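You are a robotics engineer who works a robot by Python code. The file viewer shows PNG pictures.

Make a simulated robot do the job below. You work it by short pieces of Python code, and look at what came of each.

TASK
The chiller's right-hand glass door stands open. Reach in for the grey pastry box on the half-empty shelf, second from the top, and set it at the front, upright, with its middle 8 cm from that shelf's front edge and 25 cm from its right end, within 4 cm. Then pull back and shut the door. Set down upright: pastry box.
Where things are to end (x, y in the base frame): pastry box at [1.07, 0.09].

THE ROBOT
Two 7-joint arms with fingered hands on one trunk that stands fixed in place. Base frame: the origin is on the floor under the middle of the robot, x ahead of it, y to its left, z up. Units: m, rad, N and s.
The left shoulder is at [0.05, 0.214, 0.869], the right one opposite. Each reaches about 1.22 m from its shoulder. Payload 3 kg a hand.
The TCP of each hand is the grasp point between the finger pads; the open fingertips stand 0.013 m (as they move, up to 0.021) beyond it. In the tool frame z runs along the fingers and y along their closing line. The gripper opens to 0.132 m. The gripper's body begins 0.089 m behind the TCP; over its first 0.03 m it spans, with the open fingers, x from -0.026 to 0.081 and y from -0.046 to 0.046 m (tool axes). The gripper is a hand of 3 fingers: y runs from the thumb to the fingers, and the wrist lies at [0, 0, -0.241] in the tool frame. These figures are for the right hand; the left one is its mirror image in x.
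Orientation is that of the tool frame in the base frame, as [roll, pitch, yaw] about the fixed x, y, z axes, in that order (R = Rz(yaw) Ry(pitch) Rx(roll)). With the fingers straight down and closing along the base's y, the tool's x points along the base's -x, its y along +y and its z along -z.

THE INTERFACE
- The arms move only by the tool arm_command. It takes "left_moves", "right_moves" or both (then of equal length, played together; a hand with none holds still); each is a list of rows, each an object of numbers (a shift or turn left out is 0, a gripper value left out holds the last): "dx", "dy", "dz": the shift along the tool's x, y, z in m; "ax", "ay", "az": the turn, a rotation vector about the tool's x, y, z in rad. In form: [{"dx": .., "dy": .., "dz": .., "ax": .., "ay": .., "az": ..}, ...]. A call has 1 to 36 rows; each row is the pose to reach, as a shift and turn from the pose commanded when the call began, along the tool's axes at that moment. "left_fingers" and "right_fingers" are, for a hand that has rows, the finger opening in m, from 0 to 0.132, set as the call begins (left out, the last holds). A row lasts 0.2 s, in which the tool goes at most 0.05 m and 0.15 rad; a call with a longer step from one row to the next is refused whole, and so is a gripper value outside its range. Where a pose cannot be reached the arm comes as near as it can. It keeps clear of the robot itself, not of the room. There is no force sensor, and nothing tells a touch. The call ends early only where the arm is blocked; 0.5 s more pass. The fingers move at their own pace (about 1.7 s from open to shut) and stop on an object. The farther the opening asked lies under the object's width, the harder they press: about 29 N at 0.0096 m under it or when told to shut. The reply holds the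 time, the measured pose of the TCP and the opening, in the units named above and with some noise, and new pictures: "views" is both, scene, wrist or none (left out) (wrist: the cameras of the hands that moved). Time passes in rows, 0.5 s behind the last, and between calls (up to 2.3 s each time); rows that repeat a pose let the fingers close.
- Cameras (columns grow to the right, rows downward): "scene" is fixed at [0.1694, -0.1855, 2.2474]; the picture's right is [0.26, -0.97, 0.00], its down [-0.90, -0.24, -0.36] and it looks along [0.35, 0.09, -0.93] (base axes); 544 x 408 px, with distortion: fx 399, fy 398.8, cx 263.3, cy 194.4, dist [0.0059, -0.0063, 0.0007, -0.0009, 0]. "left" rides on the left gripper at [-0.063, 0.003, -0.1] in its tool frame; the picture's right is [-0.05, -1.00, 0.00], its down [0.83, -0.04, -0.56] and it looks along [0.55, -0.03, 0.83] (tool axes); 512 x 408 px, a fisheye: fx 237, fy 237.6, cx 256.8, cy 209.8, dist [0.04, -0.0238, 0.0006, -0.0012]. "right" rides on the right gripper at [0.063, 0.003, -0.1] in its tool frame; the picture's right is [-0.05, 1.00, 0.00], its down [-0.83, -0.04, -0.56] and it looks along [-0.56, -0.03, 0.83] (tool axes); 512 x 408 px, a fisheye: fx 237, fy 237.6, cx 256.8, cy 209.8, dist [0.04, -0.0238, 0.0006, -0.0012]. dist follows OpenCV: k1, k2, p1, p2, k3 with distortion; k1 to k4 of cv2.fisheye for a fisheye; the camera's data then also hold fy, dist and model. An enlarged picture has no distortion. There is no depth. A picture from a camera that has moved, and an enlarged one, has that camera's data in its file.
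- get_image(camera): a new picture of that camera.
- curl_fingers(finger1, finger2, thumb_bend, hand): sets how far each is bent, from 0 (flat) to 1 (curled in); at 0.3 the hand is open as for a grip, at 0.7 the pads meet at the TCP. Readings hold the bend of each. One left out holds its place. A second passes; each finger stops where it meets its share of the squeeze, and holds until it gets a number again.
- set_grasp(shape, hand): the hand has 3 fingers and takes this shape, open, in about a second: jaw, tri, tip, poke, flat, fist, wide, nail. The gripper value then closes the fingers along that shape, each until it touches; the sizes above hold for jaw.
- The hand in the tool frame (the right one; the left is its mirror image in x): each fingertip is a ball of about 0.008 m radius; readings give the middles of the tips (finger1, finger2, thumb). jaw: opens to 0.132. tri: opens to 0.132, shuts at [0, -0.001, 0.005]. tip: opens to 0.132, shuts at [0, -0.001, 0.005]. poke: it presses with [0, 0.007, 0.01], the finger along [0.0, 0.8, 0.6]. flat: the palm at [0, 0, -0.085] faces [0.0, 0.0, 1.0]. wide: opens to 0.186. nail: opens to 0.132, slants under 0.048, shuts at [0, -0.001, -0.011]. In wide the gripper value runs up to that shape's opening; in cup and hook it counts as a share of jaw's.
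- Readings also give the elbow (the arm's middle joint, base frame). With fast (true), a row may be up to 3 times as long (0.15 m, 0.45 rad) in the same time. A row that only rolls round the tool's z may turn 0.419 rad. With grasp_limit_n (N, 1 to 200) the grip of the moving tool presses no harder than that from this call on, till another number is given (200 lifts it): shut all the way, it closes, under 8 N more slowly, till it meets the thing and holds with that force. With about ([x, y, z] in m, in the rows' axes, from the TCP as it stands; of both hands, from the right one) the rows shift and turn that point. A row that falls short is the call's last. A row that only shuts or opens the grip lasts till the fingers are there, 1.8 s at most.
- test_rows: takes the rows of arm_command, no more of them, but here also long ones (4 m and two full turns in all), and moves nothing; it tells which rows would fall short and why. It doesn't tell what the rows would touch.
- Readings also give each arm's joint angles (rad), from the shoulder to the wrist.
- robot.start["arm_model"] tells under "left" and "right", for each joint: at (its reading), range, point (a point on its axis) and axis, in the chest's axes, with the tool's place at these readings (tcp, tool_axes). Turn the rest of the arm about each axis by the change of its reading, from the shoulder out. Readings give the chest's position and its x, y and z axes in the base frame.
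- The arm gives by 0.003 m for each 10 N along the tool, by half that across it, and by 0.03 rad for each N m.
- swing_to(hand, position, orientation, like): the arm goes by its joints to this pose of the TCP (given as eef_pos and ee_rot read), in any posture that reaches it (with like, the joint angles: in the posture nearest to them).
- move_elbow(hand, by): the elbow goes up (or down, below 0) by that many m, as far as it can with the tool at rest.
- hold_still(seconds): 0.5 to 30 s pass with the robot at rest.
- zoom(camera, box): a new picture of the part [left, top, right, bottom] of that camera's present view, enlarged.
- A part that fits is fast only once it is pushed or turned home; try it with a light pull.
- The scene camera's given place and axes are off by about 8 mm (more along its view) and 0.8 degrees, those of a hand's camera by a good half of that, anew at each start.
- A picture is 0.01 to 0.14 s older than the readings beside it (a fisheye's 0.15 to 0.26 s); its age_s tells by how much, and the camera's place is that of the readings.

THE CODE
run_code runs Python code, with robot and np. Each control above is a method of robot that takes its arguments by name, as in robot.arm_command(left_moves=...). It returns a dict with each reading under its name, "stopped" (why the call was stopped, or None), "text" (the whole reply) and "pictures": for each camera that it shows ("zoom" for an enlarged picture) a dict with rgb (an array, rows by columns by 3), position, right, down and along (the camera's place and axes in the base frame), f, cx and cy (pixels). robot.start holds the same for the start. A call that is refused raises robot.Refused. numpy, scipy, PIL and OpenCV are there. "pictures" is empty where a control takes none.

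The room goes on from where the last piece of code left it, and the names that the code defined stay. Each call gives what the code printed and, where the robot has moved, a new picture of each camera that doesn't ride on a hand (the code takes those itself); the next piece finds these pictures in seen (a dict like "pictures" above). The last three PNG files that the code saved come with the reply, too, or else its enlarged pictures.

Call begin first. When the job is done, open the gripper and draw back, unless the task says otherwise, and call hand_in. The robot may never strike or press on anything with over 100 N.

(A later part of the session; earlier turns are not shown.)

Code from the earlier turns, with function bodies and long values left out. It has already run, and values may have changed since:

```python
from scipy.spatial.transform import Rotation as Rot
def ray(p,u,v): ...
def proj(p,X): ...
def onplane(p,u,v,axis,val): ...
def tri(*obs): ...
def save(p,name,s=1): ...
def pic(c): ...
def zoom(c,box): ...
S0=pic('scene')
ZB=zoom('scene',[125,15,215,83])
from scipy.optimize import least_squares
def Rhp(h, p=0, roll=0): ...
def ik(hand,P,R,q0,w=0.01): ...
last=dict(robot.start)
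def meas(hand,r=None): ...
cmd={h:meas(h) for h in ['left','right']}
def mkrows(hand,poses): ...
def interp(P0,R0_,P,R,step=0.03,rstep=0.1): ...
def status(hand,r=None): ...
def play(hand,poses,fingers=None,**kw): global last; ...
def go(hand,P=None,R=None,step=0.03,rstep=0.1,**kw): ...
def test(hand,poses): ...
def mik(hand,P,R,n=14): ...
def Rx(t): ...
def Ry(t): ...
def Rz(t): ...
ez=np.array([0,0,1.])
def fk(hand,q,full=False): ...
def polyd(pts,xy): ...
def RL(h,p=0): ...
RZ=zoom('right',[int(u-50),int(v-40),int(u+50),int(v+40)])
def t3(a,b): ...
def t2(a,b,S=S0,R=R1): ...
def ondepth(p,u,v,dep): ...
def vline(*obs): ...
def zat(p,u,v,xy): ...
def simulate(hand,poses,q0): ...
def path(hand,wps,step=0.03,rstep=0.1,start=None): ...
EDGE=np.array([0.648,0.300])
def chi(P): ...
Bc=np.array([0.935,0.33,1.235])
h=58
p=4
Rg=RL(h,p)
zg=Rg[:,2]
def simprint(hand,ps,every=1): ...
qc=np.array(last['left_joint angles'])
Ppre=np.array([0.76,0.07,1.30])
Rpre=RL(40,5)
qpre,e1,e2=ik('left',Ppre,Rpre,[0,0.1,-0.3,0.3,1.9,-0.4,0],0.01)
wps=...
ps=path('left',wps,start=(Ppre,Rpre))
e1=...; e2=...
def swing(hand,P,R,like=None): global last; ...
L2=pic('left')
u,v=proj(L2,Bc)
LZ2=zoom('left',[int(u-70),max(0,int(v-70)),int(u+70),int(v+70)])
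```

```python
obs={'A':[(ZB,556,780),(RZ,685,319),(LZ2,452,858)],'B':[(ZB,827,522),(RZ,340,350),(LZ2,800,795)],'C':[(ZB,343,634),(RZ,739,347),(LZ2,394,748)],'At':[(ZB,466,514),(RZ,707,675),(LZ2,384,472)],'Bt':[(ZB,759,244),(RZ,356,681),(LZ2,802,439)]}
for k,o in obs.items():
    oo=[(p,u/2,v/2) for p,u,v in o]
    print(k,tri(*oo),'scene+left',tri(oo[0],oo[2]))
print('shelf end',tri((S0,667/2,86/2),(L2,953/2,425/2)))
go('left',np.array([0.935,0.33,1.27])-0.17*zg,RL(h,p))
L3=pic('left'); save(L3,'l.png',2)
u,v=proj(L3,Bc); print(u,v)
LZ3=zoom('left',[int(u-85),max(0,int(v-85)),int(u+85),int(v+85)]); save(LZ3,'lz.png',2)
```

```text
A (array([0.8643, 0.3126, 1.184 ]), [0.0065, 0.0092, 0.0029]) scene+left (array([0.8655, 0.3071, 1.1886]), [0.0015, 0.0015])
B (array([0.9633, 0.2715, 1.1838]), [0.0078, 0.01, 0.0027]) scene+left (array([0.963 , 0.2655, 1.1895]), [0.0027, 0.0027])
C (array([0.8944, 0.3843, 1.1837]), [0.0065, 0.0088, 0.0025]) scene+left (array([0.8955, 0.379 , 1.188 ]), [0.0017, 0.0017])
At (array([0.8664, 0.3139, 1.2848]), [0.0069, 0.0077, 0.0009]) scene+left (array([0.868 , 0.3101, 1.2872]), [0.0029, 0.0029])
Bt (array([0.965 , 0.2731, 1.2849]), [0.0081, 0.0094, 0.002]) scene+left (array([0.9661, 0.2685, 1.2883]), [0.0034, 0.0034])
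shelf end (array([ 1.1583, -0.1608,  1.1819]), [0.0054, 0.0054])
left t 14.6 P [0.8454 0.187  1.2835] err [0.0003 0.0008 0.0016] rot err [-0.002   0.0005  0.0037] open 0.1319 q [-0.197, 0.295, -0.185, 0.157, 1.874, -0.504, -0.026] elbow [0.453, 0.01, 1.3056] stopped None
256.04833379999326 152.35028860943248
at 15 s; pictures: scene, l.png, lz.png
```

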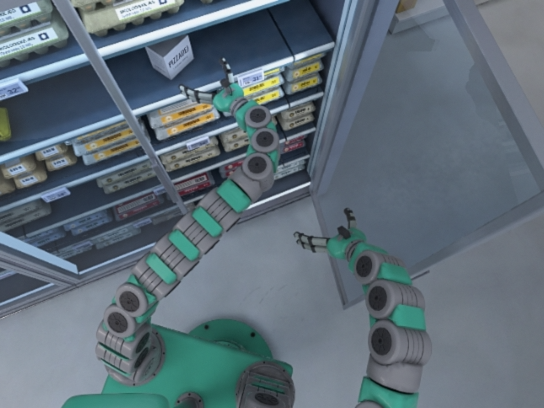

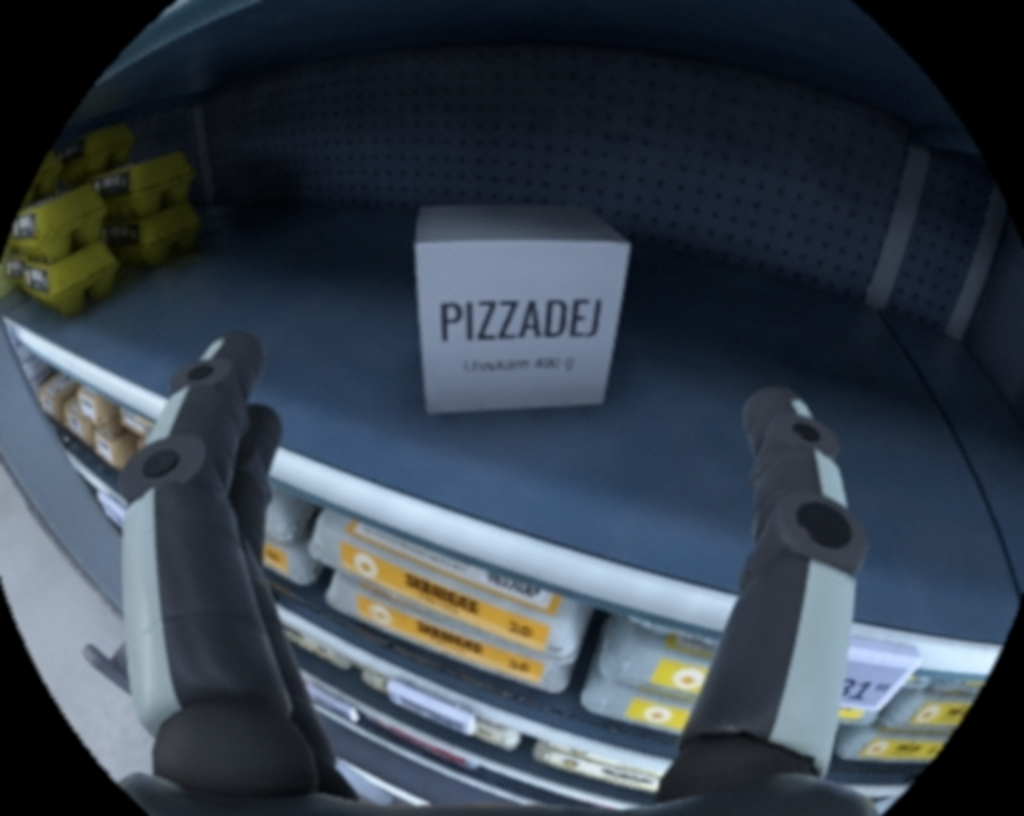

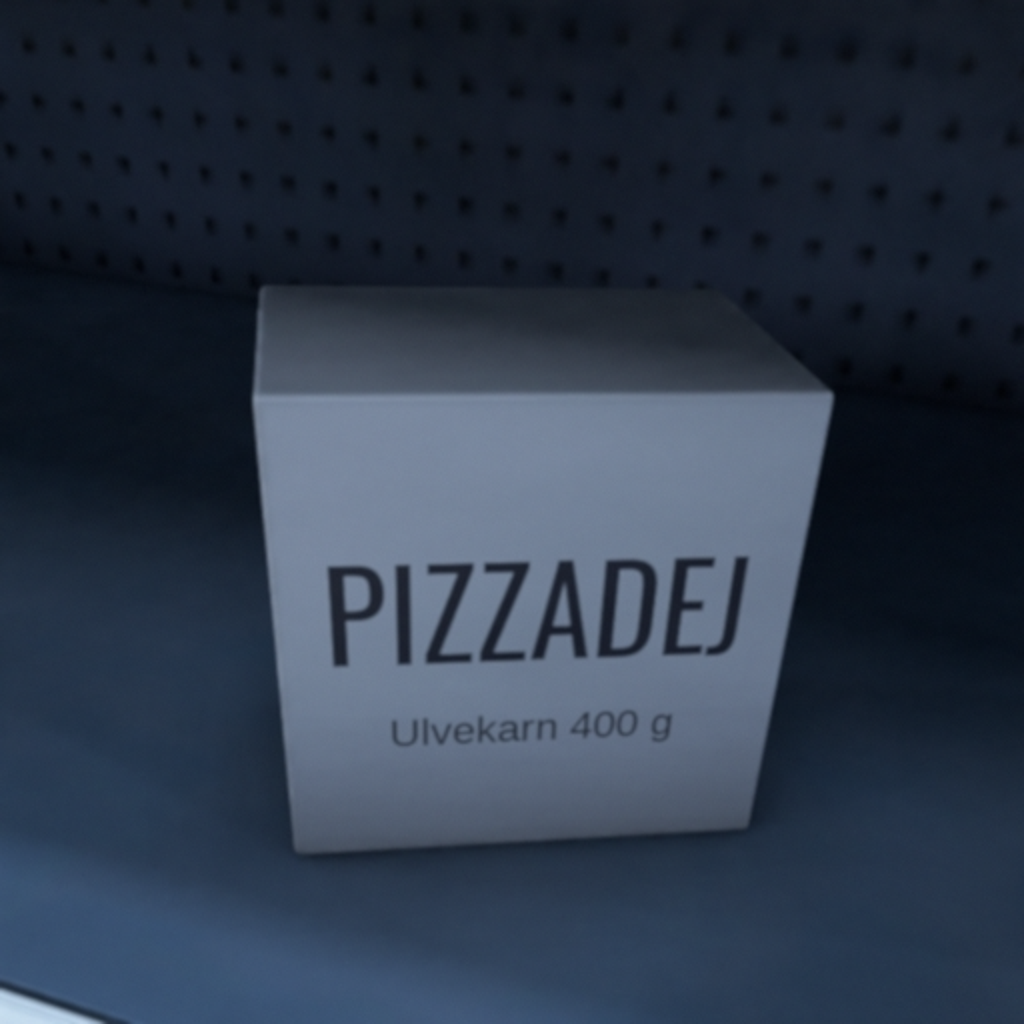

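```python
def corners(x):
    cx,cy,z0,hd,w,d,H=x
    f=np.array([np.cos(hd),np.sin(hd),0]); l=np.array([-np.sin(hd),np.cos(hd),0]); c=np.array([cx,cy,z0])
    C={'A':c-f*d/2+l*w/2,'B':c-f*d/2-l*w/2,'C':c+f*d/2+l*w/2,'D':c+f*d/2-l*w/2}
    for k in list(C): C[k+'t']=C[k]+ez*H
    return C
oL=[(LZ2,'A',452,858),(LZ2,'B',800,795),(LZ2,'C',394,748),(LZ2,'At',384,472),(LZ2,'Bt',802,439),(LZ2,'Ct',327,399),(LZ2,'Dt',697,380),
    (LZ3,'A',295,853),(LZ3,'B',748,827),(LZ3,'At',253,397),(LZ3,'Bt',833,393),(LZ3,'Ct',261,287),(LZ3,'Dt',714,291)]
def fitbox(ob,x0):
    def f(x):
        C=corners(x); return np.concatenate([proj(p_,C[k])-np.array([u,v])/2 for p_,k,u,v in ob])
    s=least_squares(f,x0); return s.x,np.sqrt(np.mean(s.fun**2))
BX,res=fitbox(oL,[0.93,0.33,1.185,1.17,0.108,0.078,0.1]); print(BX,np.degrees(BX[3]),res)
ZH=zoom('scene',[140,25,270,125]); save(ZH,'zh.png',2)
RH=zoom('right',[200,150,380,300]); save(RH,'rh.png',2)
```

```text
[0.9403 0.3399 1.1782 1.1845 0.1115 0.0807 0.1053] 67.86542561538857 1.3858369531428185
at 15 s; pictures: zh.png, rh.png
```

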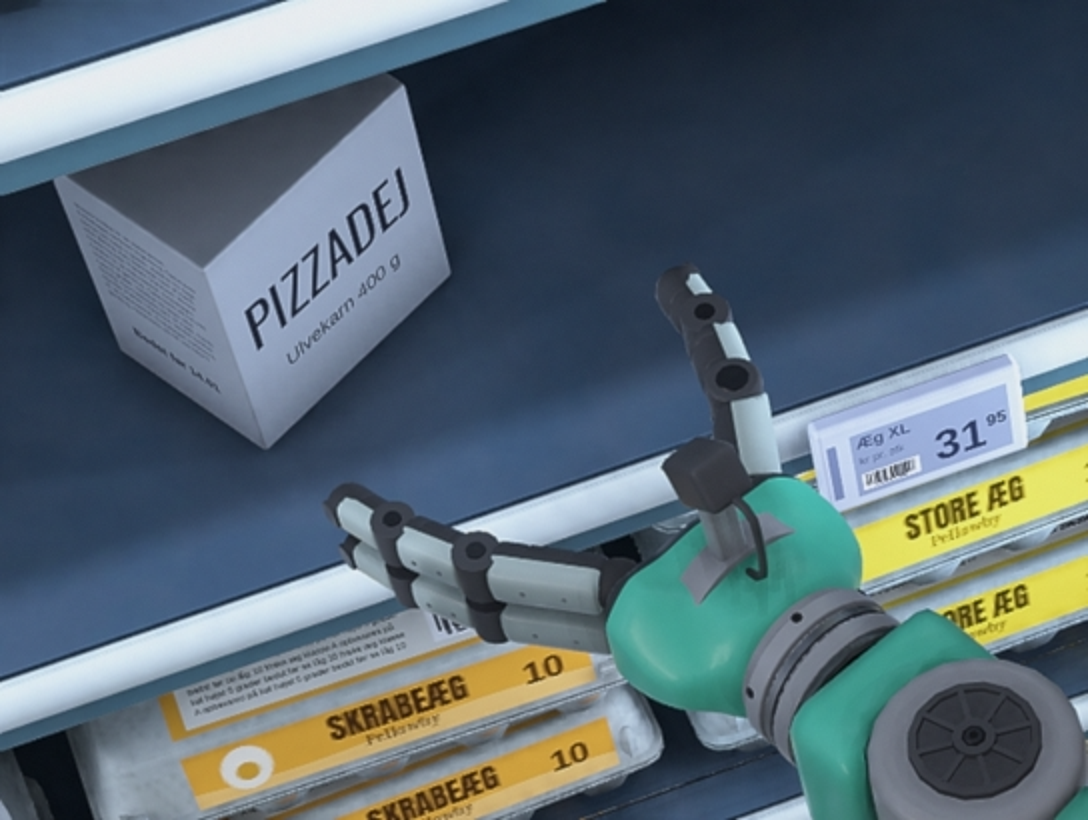

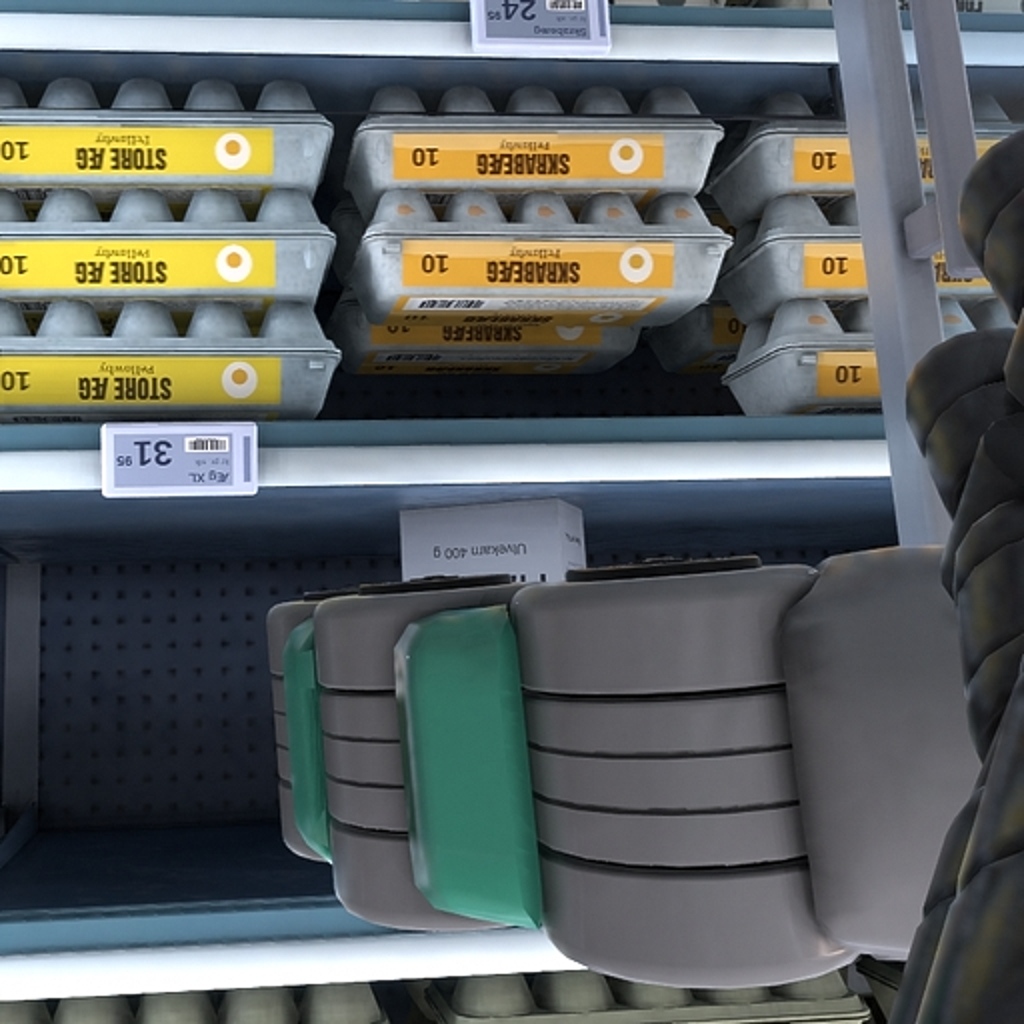

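```python
P,R=meas('left')
def intool(p,u,v,xt):
    o,d=ray(p,u,v); t=((P+R[:,0]*xt-o)@R[:,0])/(d@R[:,0]); return R.T@(o+t*d-P)
for nm,u,v,xt in [('f tip',345,502,-0.014),('f dist',391,518,-0.021),('f mid',476,550,-0.022),('f base',615,580,-0.022),('t tip',678,285,-0.002),('t dist',705,311,-0.009),('t mid',732,376,-0.01)]:
    print(nm,intool(ZH,u/2,v/2,xt))
print(last['left_fingertips'])
for k,c in corners(BX).items(): print(k,R.T@(c-P))
for k,u,v in [('A',266,449),('B',451,273),('C',121,350)]:
    print(k,onplane(ZH,u/2,v/2,2,1.18), corners(BX)[k])
```

```text
f tip [-0.014   0.0731 -0.0048]
f dist [-0.021   0.0685 -0.0274]
f mid [-0.022   0.0567 -0.0599]
f base [-0.022   0.0311 -0.1037]
t tip [-0.002  -0.0783 -0.0047]
t dist [-0.009  -0.0737 -0.0265]
t mid [-0.01   -0.0606 -0.0567]
[[-0.0111, 0.0743, 0.0056], [0.0123, 0.075, 0.0051], [0.0002, -0.0749, 0.0035]]
A [0.0956 0.0481 0.1381]
B [ 0.0944 -0.0618  0.1567]
C [0.0899 0.0617 0.2174]
D [ 0.0886 -0.0483  0.2361]
At [-0.0094  0.0481  0.1305]
Bt [-0.0107 -0.0619  0.1492]
Ct [-0.0151  0.0616  0.2099]
Dt [-0.0164 -0.0484  0.2285]
A [0.8727 0.3112 1.18  ] [0.8735 0.3236 1.1782]
B [0.9729 0.2682 1.18  ] [0.9768 0.2815 1.1782]
C [0.9027 0.3833 1.18  ] [0.9039 0.3983 1.1782]
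at 15 s; pictures: none, as the robot has not moved
```

```python
Bxy=np.array([0.941,0.338,1.24]); hb=np.radians(67.5); fb=np.array([np.cos(hb),np.sin(hb),0])
Pg=Bxy-0.016*fb
for hh in [61,63,65,67]:
    for pp in [-3,0]:
        q,e1,e2=ik('left',Pg,RL(hh,pp),last['left_joint angles'],0.002); 
        q2,f1,f2=ik('left',Pg+[0,0,0.02],RL(hh,pp),q,0.002)
        print(hh,pp,q.round(2),round(e1,4),round(e2,4),'lifted',round(f1,4), 'edge',round(polyd(fk('left',q,True)[2],EDGE),3))
for hh in [10,14,18]:
    Rt=RL(hh,0); Pt=np.array([1.07,0.09,1.24])-0.016*Rt[:,2]
    q,e1,e2=ik('left',Pt,Rt,q,0.002); q2,f1,f2=ik('left',Pt+[0,0,0.02],Rt,q,0.002); print(hh,q.round(2),round(e1,4),round(f1,4))
```

```text
61 -3 [-0.06  0.39 -0.13  0.09  1.62 -0.45 -0.03] 0.0 0.0 lifted 0.0 edge 0.222
61 0 [-0.08  0.39 -0.11  0.07  1.68 -0.45 -0.1 ] 0.0 0.0 lifted 0.0 edge 0.223
63 -3 [-0.1   0.41 -0.1   0.05  1.6  -0.47 -0.1 ] 0.0 0.0 lifted 0.0 edge 0.225
63 0 [-0.13  0.42 -0.09  0.03  1.65 -0.47 -0.18] 0.0 0.0 lifted 0.0002 edge 0.226
65 -3 [-0.17  0.46 -0.06 -0.01  1.58 -0.47 -0.24] 0.0 0.0 lifted 0.0027 edge 0.23
65 0 [-0.19  0.47 -0.05 -0.04  1.64 -0.47 -0.33] 0.0019 0.0058 lifted 0.0051 edge 0.231
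67 -3 [-0.19  0.47 -0.05 -0.04  1.57 -0.48 -0.29] 0.0047 0.0147 lifted 0.0077 edge 0.232
67 0 [-0.19  0.47 -0.05 -0.04  1.62 -0.48 -0.32] 0.0068 0.0216 lifted 0.01 edge 0.233
10 [ 0.27  0.43 -0.34 -0.01  2.1  -0.22 -0.44] 0.0 0.0
14 [ 0.16  0.44 -0.29 -0.02  2.04 -0.25 -0.43] 0.0 0.0
18 [ 0.01  0.45 -0.22 -0.03  1.98 -0.27 -0.43] 0.0 0.0
at 15 s; pictures: none, as the robot has not moved
```

```python
last=robot.set_grasp(shape='wide',hand='left'); print(last['left_opening'],last['left_fingertips'])
Rg=RL(63,0); zg=Rg[:,2]
ps=path('left',[(Pg-0.11*zg+[0,0,0.01],Rg),(Pg-0.06*zg,Rg)],step=0.015,rstep=0.05)
r=test('left',ps)
if 'every row' in r['text']:
    play('left',ps,fingers=0.16); print(last['left_fingertips'])
    L4=pic('left'); save(L4,'l.png',2)
    ZH=zoom('scene',[130,15,260,115]); save(ZH,'zh.png',2)
```

```text
0.1863 [[-0.0123, 0.1008, -0.0119], [0.0116, 0.1007, -0.012], [0.0002, -0.1025, -0.0153]]
every row is in reach
left fingertips at the last pose, as now bent (base frame): [[0.812, 0.305, 1.252], [0.812, 0.305, 1.228], [0.992, 0.21, 1.24]]
left t 17.8 P [0.9065 0.2699 1.2407] err [-0.0011  0.0001  0.0007] rot err [-0.0014 -0.0024  0.0064] open 0.1575 q [-0.065, 0.389, -0.182, 0.072, 1.716, -0.506, -0.093] elbow [0.5315, 0.061, 1.2218] stopped None
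[[-0.0124, 0.0876, -0.0031], [0.0129, 0.0875, -0.0026], [0.0003, -0.0893, -0.0044]]
at 18 s; pictures: scene, l.png, zh.png
```

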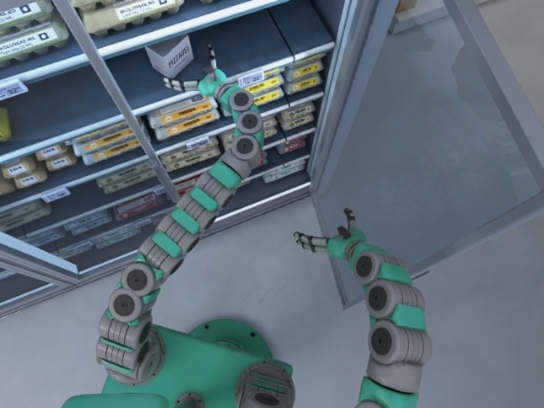

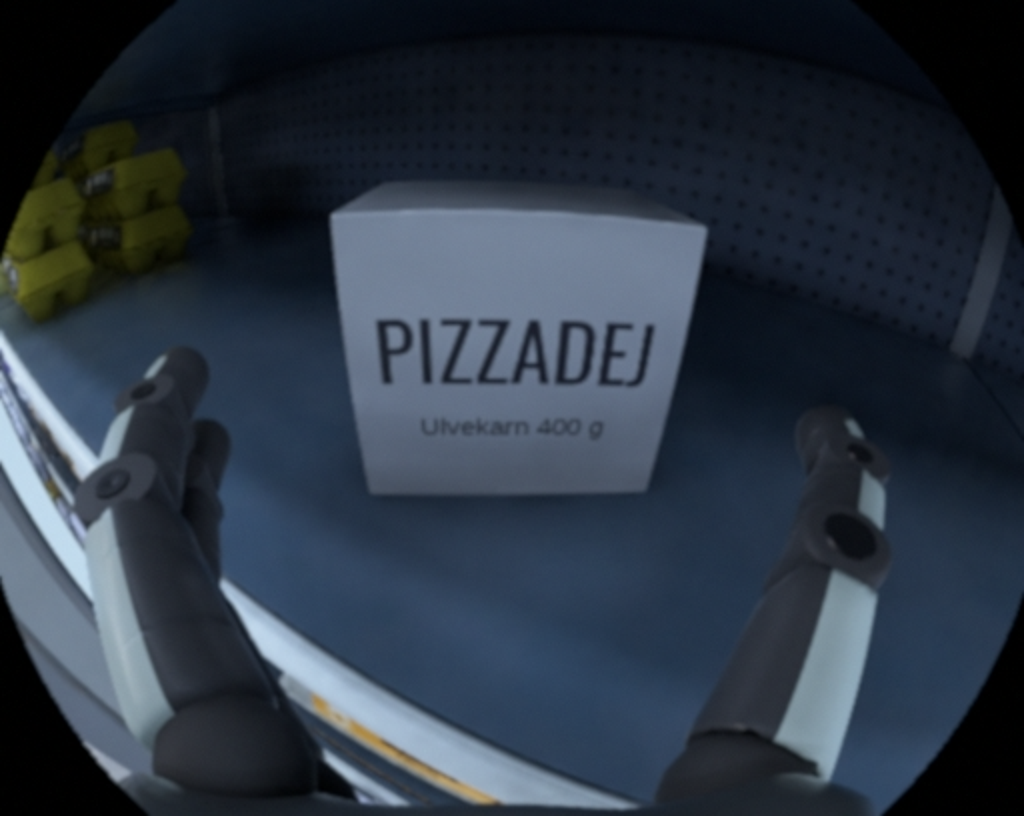

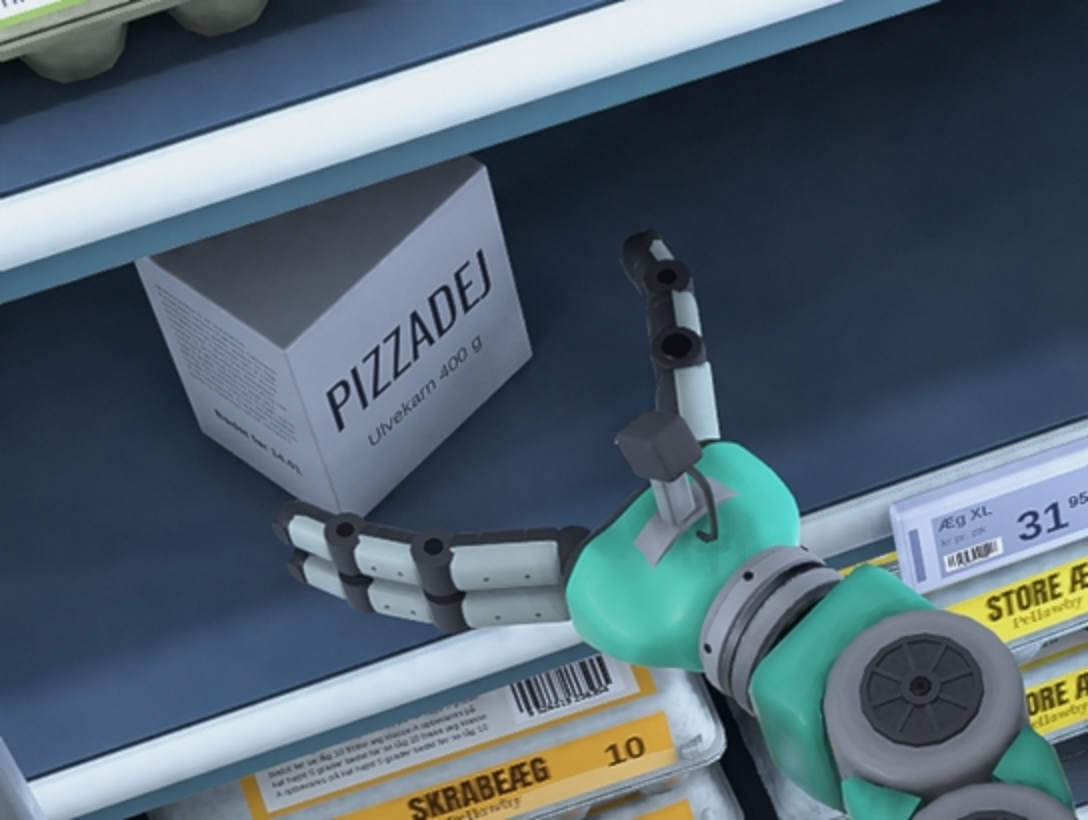

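```python
o4=[(L4,'A',370,492),(L4,'B',648,490),(L4,'At',332,215),(L4,'Bt',707,227),(L4,'Ct',385,183)]
BX,res=fitbox(oL+o4,BX); print(BX,np.degrees(BX[3]),res)
P,R=meas('left')
for k,c in corners(BX).items(): print(k,R.T@(c-P))
print(Pg, Rg.T@(np.r_[BX[:2],1.24]-Pg))
```

```text
[0.9409 0.3406 1.1777 1.183  0.1119 0.0817 0.1055] 67.78154996746241 1.36878623791665
A [0.0628 0.0537 0.0336]
B [ 0.0631 -0.0578  0.0422]
C [0.0628 0.06   0.1151]
D [ 0.0631 -0.0515  0.1237]
At [-0.0427  0.0535  0.0336]
Bt [-0.0424 -0.0581  0.0422]
Ct [-0.0427  0.0597  0.1151]
Dt [-0.0424 -0.0518  0.1237]
[0.9349 0.3232 1.24  ] [-0.      0.0025  0.0183]
at 18 s; pictures: none, as the robot has not moved
```

```python
Pg2=Pg+Rg@np.array([0,0.001,0.003])
go('left',Pg2,Rg,step=0.012)
L5=pic('left'); save(L5,'l0.png',2)
play('left',[cmd['left']]*3,fingers=0.125)
play('left',[cmd['left']]*8,fingers=0.0,grasp_limit_n=24)
print(last['left_fingertips'],last['left_bend'])
L6=pic('left'); save(L6,'l.png',2)
ZH=zoom('scene',[130,15,260,115]); save(ZH,'zh.png',2)
```

```text
left t 19.5 P [0.934  0.3269 1.2403] err [-0.0013  0.0006  0.0003] rot err [-0.0016 -0.0009  0.0064] open 0.1575 q [-0.073, 0.426, -0.117, 0.021, 1.672, -0.473, -0.202] elbow [0.5604, 0.0975, 1.1898] stopped None
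left t 21.6 P [0.9342 0.327  1.2401] err [-0.0011  0.0007  0.0001] rot err [-0.0005 -0.0006  0.0014] open 0.1226 q [-0.073, 0.426, -0.117, 0.021, 1.67, -0.473, -0.202] elbow [0.5594, 0.0991, 1.1924] stopped None
left t 24.1 P [0.9361 0.3263 1.2401] err [ 0.0008 -0.      0.0001] rot err [-0.0012 -0.0013  0.0034] open 0.1121 q [-0.082, 0.433, -0.113, 0.01, 1.669, -0.473, -0.223] elbow [0.5589, 0.0951, 1.1873] stopped None
[[-0.0119, 0.0615, 0.0072], [0.0117, 0.0618, 0.0074], [-0.0002, -0.0594, 0.0055]] [0.37, 0.37, 0.37]
at 24 s; pictures: scene, l0.png, l.png, zh.png
```

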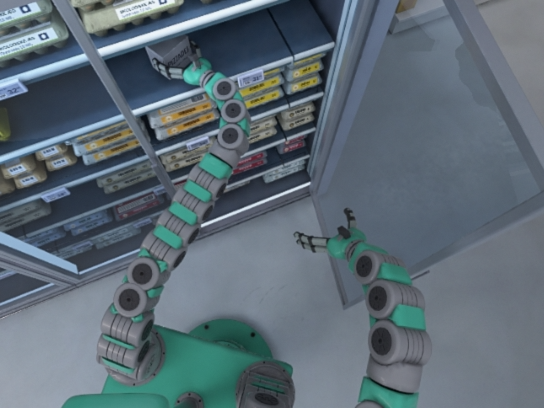

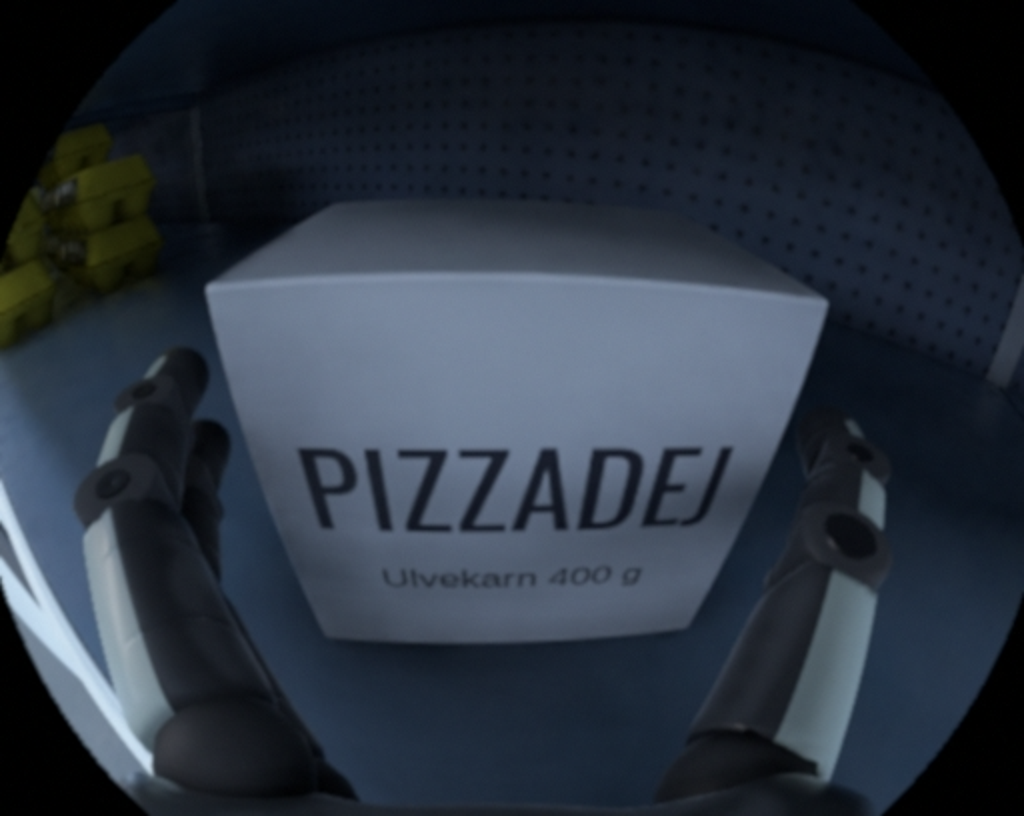

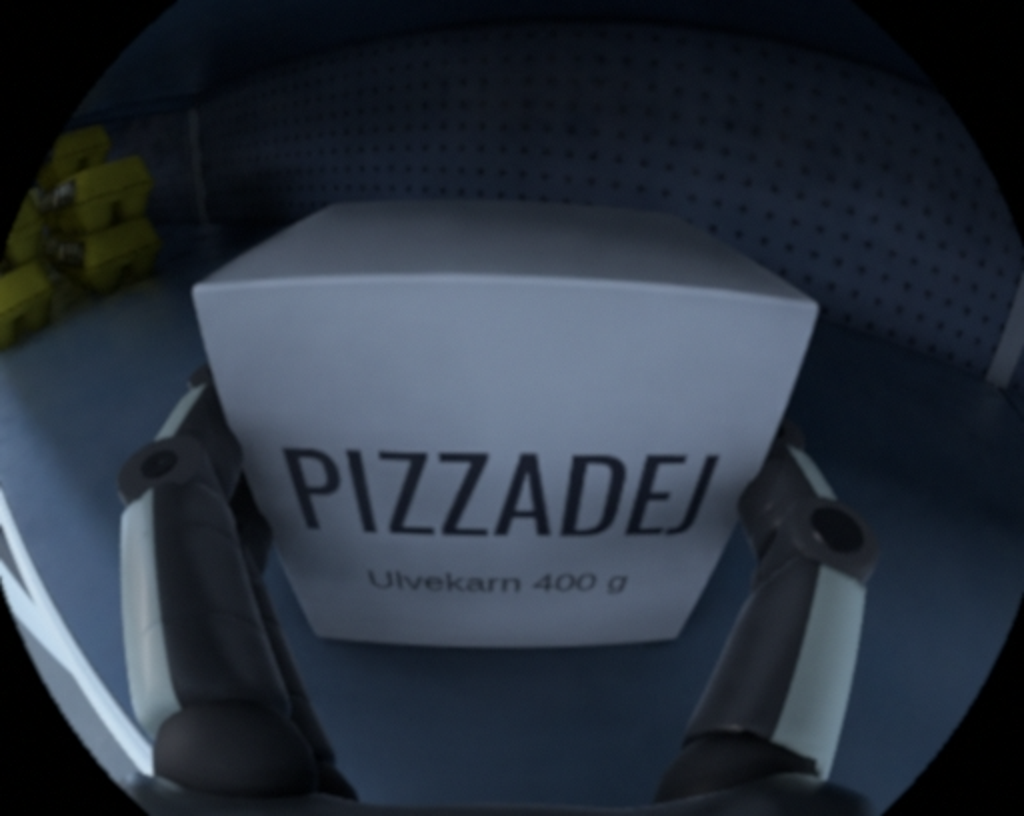

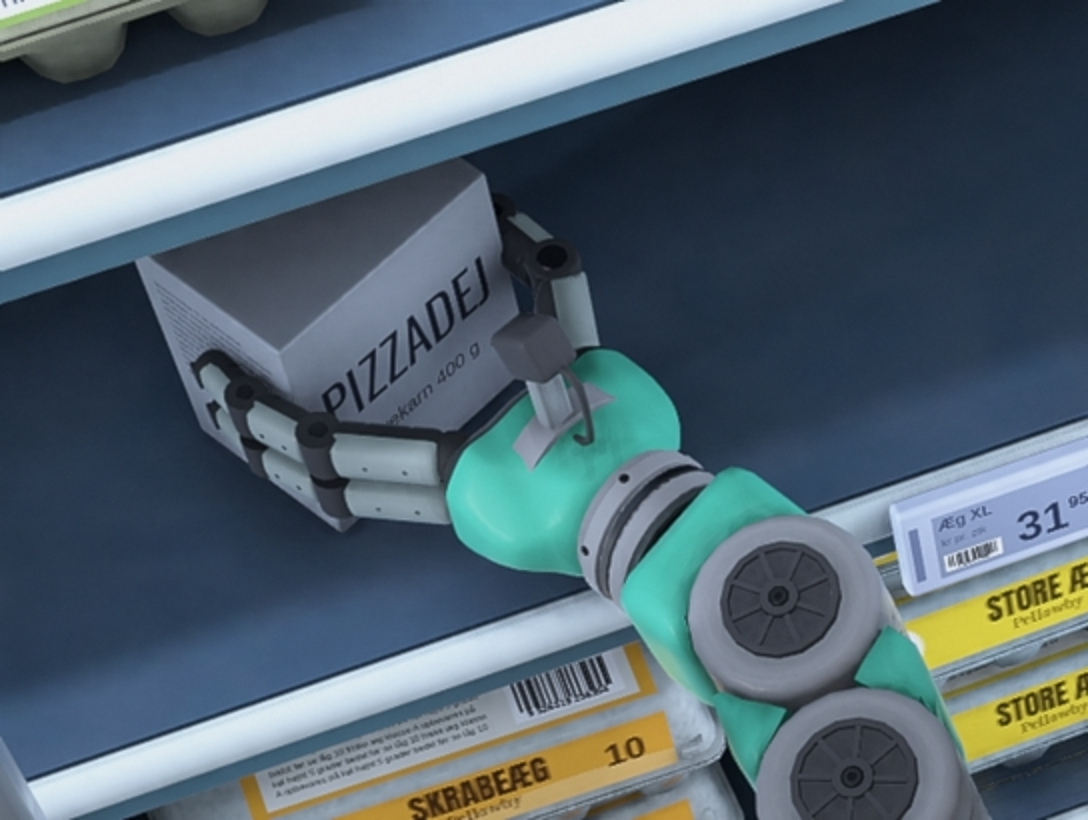

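```python
go('left',Pg2+np.array([0,0,0.027])-0.008*zg,RL(62,0),step=0.006)
L7=pic('left'); save(L7,'l.png',2)
print(last['left_fingertips'])
```

```text
left t 25.6 P [0.9325 0.3189 1.2669] err [ 0.0008 -0.0003 -0.0001] rot err [-0.0033  0.0018  0.0051] open 0.1124 q [-0.113, 0.429, -0.096, -0.005, 1.679, -0.469, -0.3] elbow [0.5581, 0.0878, 1.1986] stopped None
[[-0.0119, 0.0615, 0.0072], [0.0117, 0.0618, 0.0074], [-0.0002, -0.0594, 0.0055]]
at 26 s; pictures: scene, l.png
```

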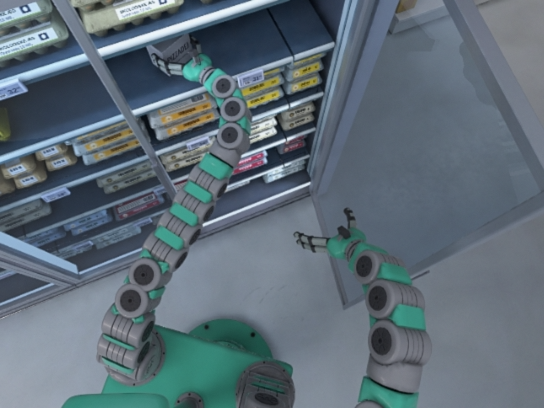

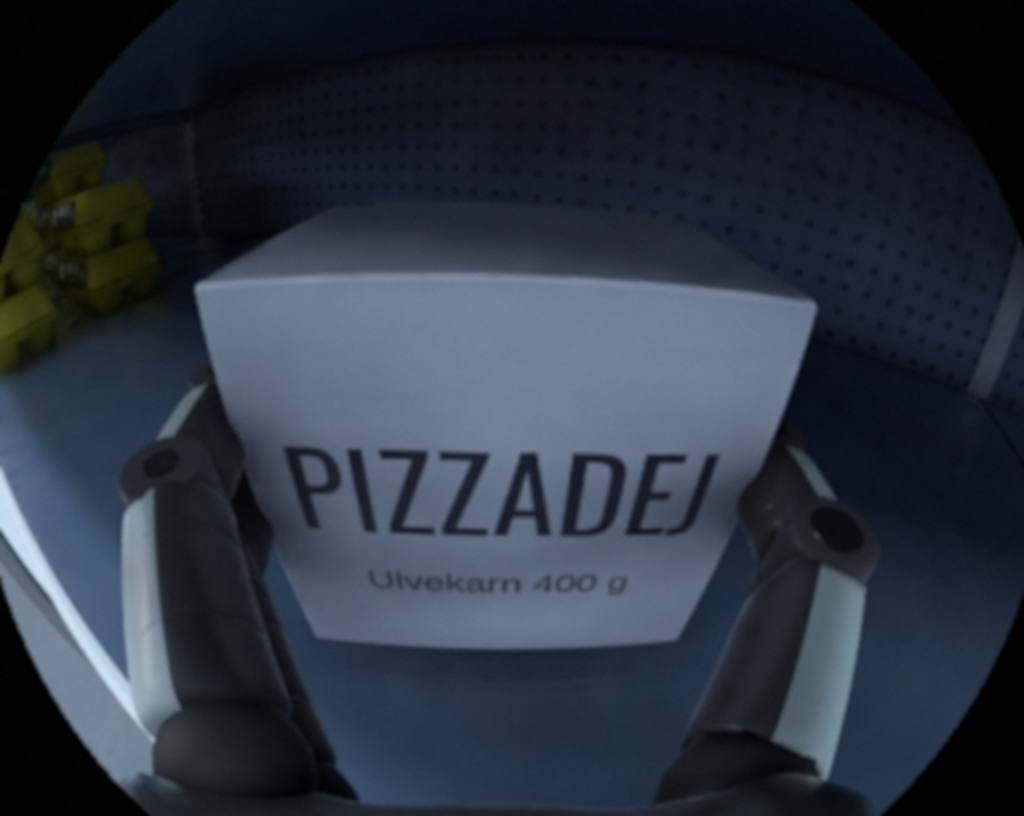

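```python
o6=[(L6,'A',317,636),(L6,'B',678,637),(L6,'At',194,287),(L6,'Bt',818,304),(L6,'Ct',334,205)]
def fitpose(ob,x0):
    def f(y):
        x=x0.copy(); x[0],x[1],x[3]=y; C=corners(x); return np.concatenate([proj(p_,C[k])-np.array([u,v])/2 for p_,k,u,v in ob])
    s=least_squares(f,x0[[0,1,3]]); return s.x,np.sqrt(np.mean(s.fun**2))
y,res=fitpose(o6,BX); print(y,np.degrees(y[2]),res)
off=Rg.T@(np.r_[y[:2],1.24]-Pg2); print('box centre in tool',off)
Rt=RL(19,0); Pt=np.array([1.07,0.09,1.24])-Rt@off; print(Pt)
ps=path('left',[(Pt+[0,0,0.025],Rt)],step=0.015,rstep=0.05)
r=test('left',ps+[(Pt,Rt)])
if 'every row' in r['text']:
    play('left',ps)
    L8=pic('left'); save(L8,'l.png',2)
    ZH=zoom('scene',[200,0,350,112]); save(ZH,'zh.png',2)
```

```text
[0.9392 0.3368 1.1491] 65.83737434264786 1.2626484897151513
box centre in tool [-0.      0.0014  0.0111]
[1.06   0.0851 1.24  ]
left hand would fall short: row 17, 18 (row 17: the arm can't take that pose from this posture; short by 0.007 m and 0.017 rad; another posture of the arm reaches the last pose)
left fingertips at the last pose, as now bent (base frame): [[1.046, 0.146, 1.252], [1.046, 0.146, 1.228], [1.085, 0.031, 1.24]]
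at 26 s; pictures: scene
```

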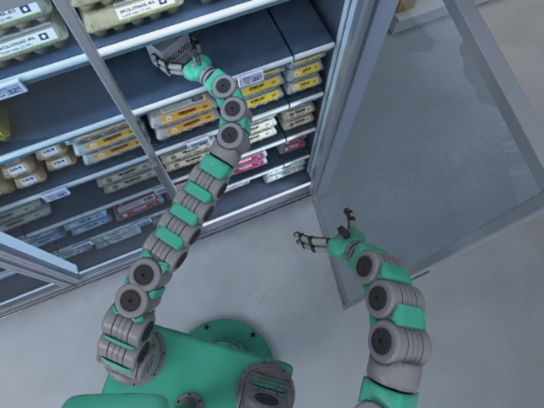

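```python
for hh in [15,12,9]:
    Rt=RL(hh,0); Pt=np.array([1.07,0.09,1.24])-Rt@off
    ps=path('left',[(Pt+[0,0,0.025],Rt)],step=0.015,rstep=0.05)
    r=test('left',ps+[(Pt,Rt)])
    if 'every row' in r['text']:
        print(hh,Pt)
        play('left',ps)
        L8=pic('left'); save(L8,'l.png',2)
        ZH=zoom('scene',[200,0,350,112]); save(ZH,'zh.png',2)
        break
```

```text
every row is in reach
left fingertips at the last pose, as now bent (base frame): [[1.05, 0.148, 1.252], [1.05, 0.148, 1.228], [1.081, 0.03, 1.24]]
15 [1.0597 0.0858 1.24  ]
left t 30.2 P [1.0605 0.085  1.2651] err [ 0.0008 -0.0008  0.0001] rot err [ 0.0024 -0.003   0.0052] open 0.1118 q [-0.23, 0.41, -0.042, 0.028, 1.923, -0.206, -0.394] elbow [0.5454, 0.0687, 1.2149] stopped None
at 30 s; pictures: scene, l.png, zh.png
```

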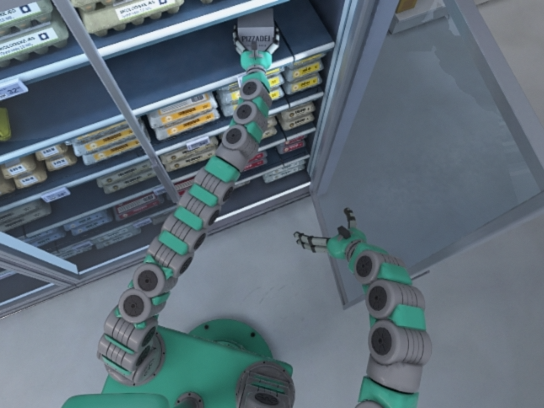

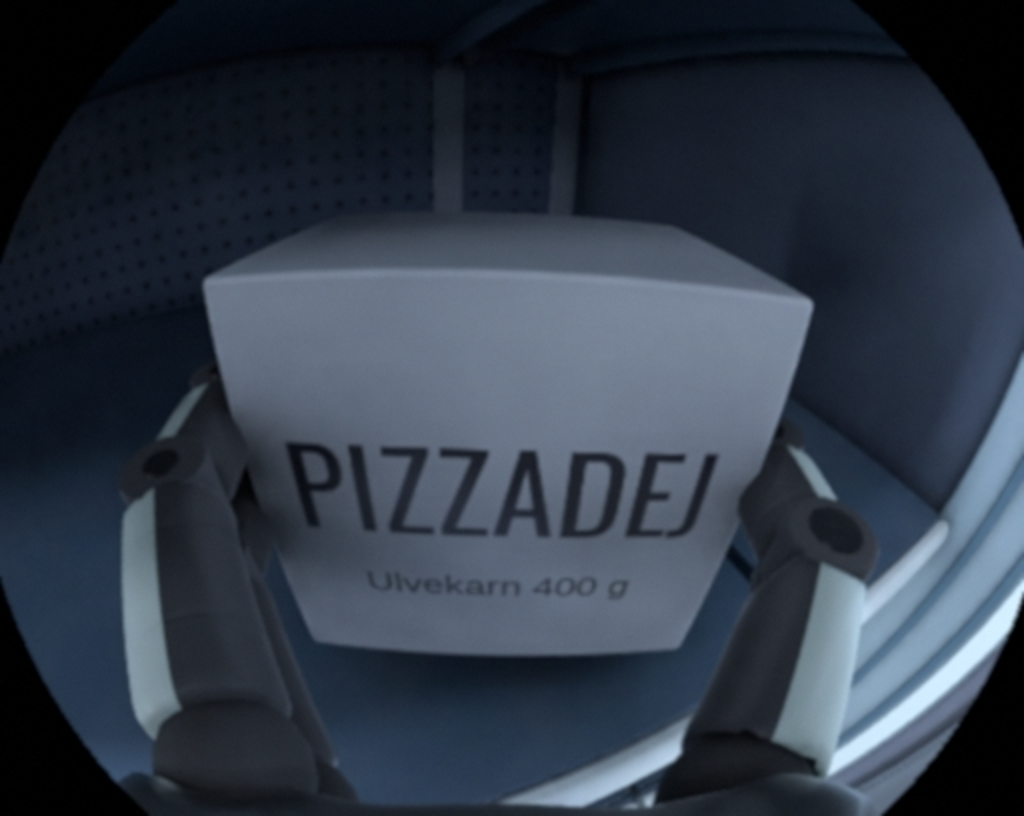

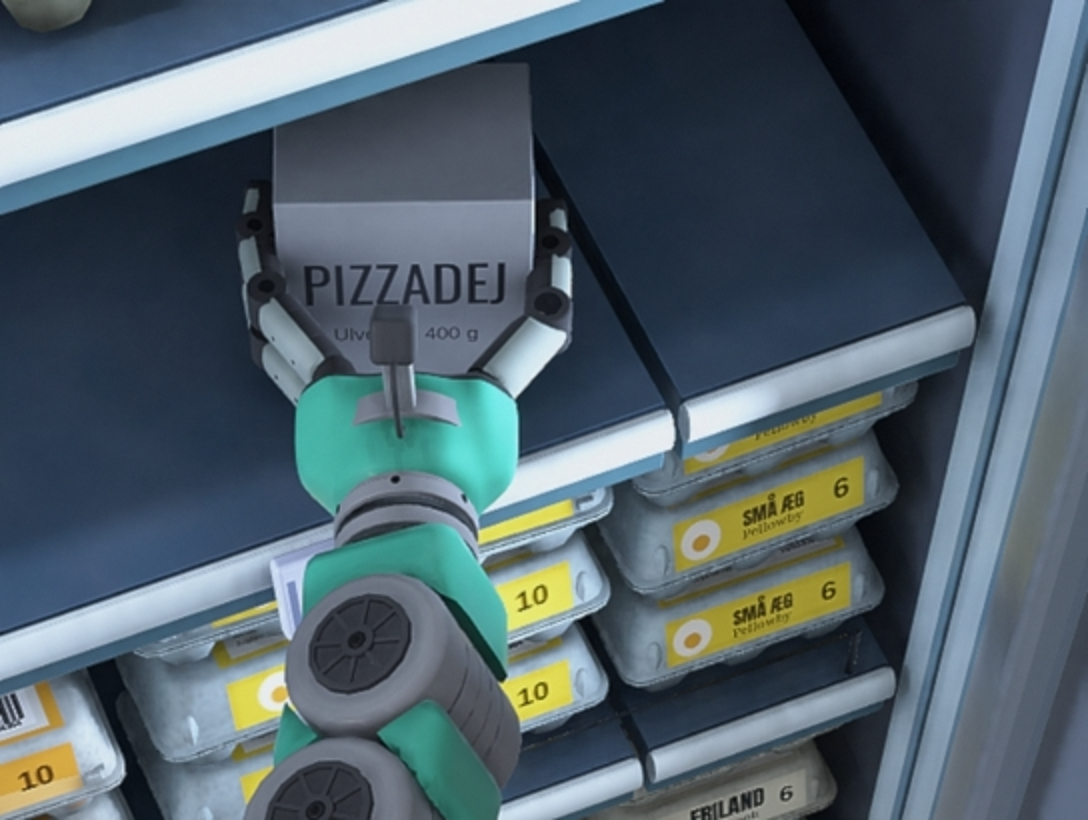

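```python
go('left',Pt+[0,0,0.008],Rt,step=0.006)
go('left',Pt+[0,0,-0.0005],Rt,step=0.002)
L9=pic('left'); save(L9,'l.png',2)
```

```text
left t 31.4 P [1.0585 0.0867 1.249 ] err [-0.0012  0.0009  0.001 ] rot err [ 0.0031 -0.0049  0.0032] open 0.1118 q [-0.187, 0.398, -0.072, 0.059, 1.817, -0.201, -0.237] elbow [0.5447, 0.0713, 1.2179] stopped None
left t 32.8 P [1.0579 0.0869 1.2418] err [-0.0018  0.0011  0.0023] rot err [-0.0006 -0.0038 -0.0008] open 0.1114 q [-0.12, 0.398, -0.115, 0.063, 1.813, -0.206, -0.194] elbow [0.5451, 0.0794, 1.2142] stopped None
at 33 s; pictures: scene, l.png
```

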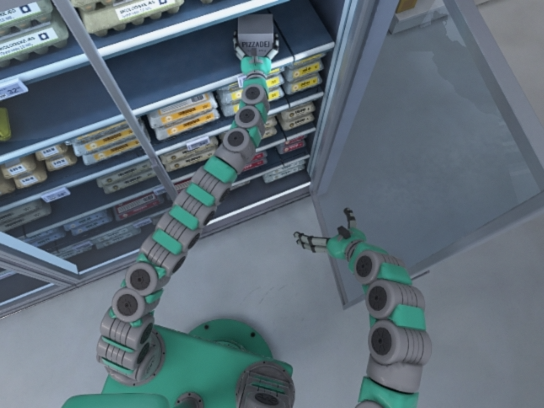

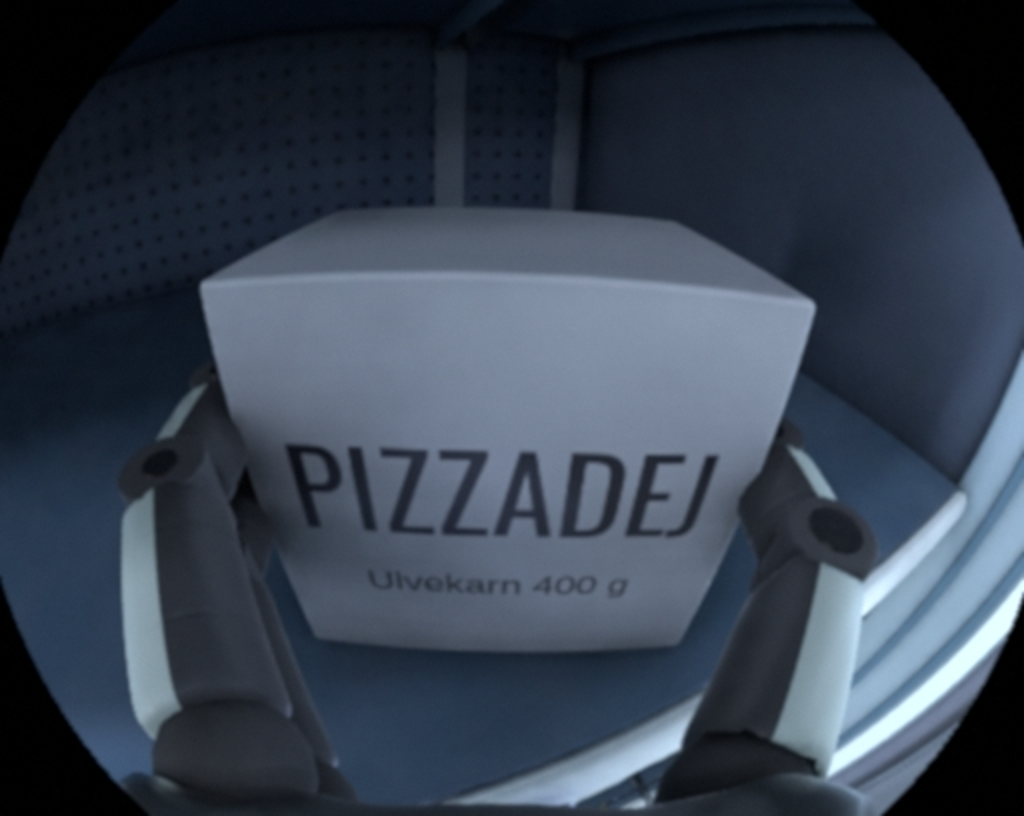

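```python
go('left',Pt+[0,0,-0.002],Rt,step=0.001)
play('left',[cmd['left']]*4,fingers=0.125)
play('left',[cmd['left']]*4,fingers=0.16)
L10=pic('left'); save(L10,'l0.png',2)
ps=path('left',[(Pt-0.07*Rt[:,2]+[0,0,0.005],Rt),(Pt-0.16*Rt[:,2]+[0,0,0.04],Rt)],step=0.015)
r=test('left',ps)
if 'every row' in r['text'] and last['left_opening']>0.15:
    play('left',ps)
    L11=pic('left'); save(L11,'l.png',2)
    ZH=zoom('scene',[200,0,350,112]); save(ZH,'zh.png',2)
```

```text
left t 33.5 P [1.0594 0.0852 1.2408] err [-0.0003 -0.0006  0.0028] rot err [ 0.0007 -0.0068  0.0032] open 0.1113 q [-0.117, 0.398, -0.117, 0.063, 1.808, -0.206, -0.188] elbow [0.5451, 0.0794, 1.2142] stopped None
left t 35.6 P [1.059  0.0857 1.2376] err [-0.0007 -0.0001 -0.0004] rot err [-0.0008  0.0002  0.0022] open 0.125 q [-0.124, 0.398, -0.112, 0.063, 1.817, -0.206, -0.197] elbow [0.5454, 0.0752, 1.2126] stopped None
left t 37.8 P [1.0592 0.0854 1.2376] err [-0.0005 -0.0004 -0.0004] rot err [-0.0025  0.0012  0.0022] open 0.16 q [-0.126, 0.398, -0.112, 0.063, 1.817, -0.206, -0.199] elbow [0.5454, 0.0752, 1.2126] stopped None
every row is in reach
left fingertips at the last pose, as now bent (base frame): [[0.879, 0.129, 1.292], [0.879, 0.129, 1.268], [0.923, -0.043, 1.28]]
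left t 40.7 P [0.9058 0.0446 1.2791] err [ 0.0007  0.0002 -0.0009] rot err [-0.0007  0.0003  0.0022] open 0.16 q [-0.002, 0.201, -0.333, 0.274, 1.799, -0.197, 0.382] elbow [0.3888, 0.0234, 1.3272] stopped None
at 41 s; pictures: scene, l0.png, l.png, zh.png
```

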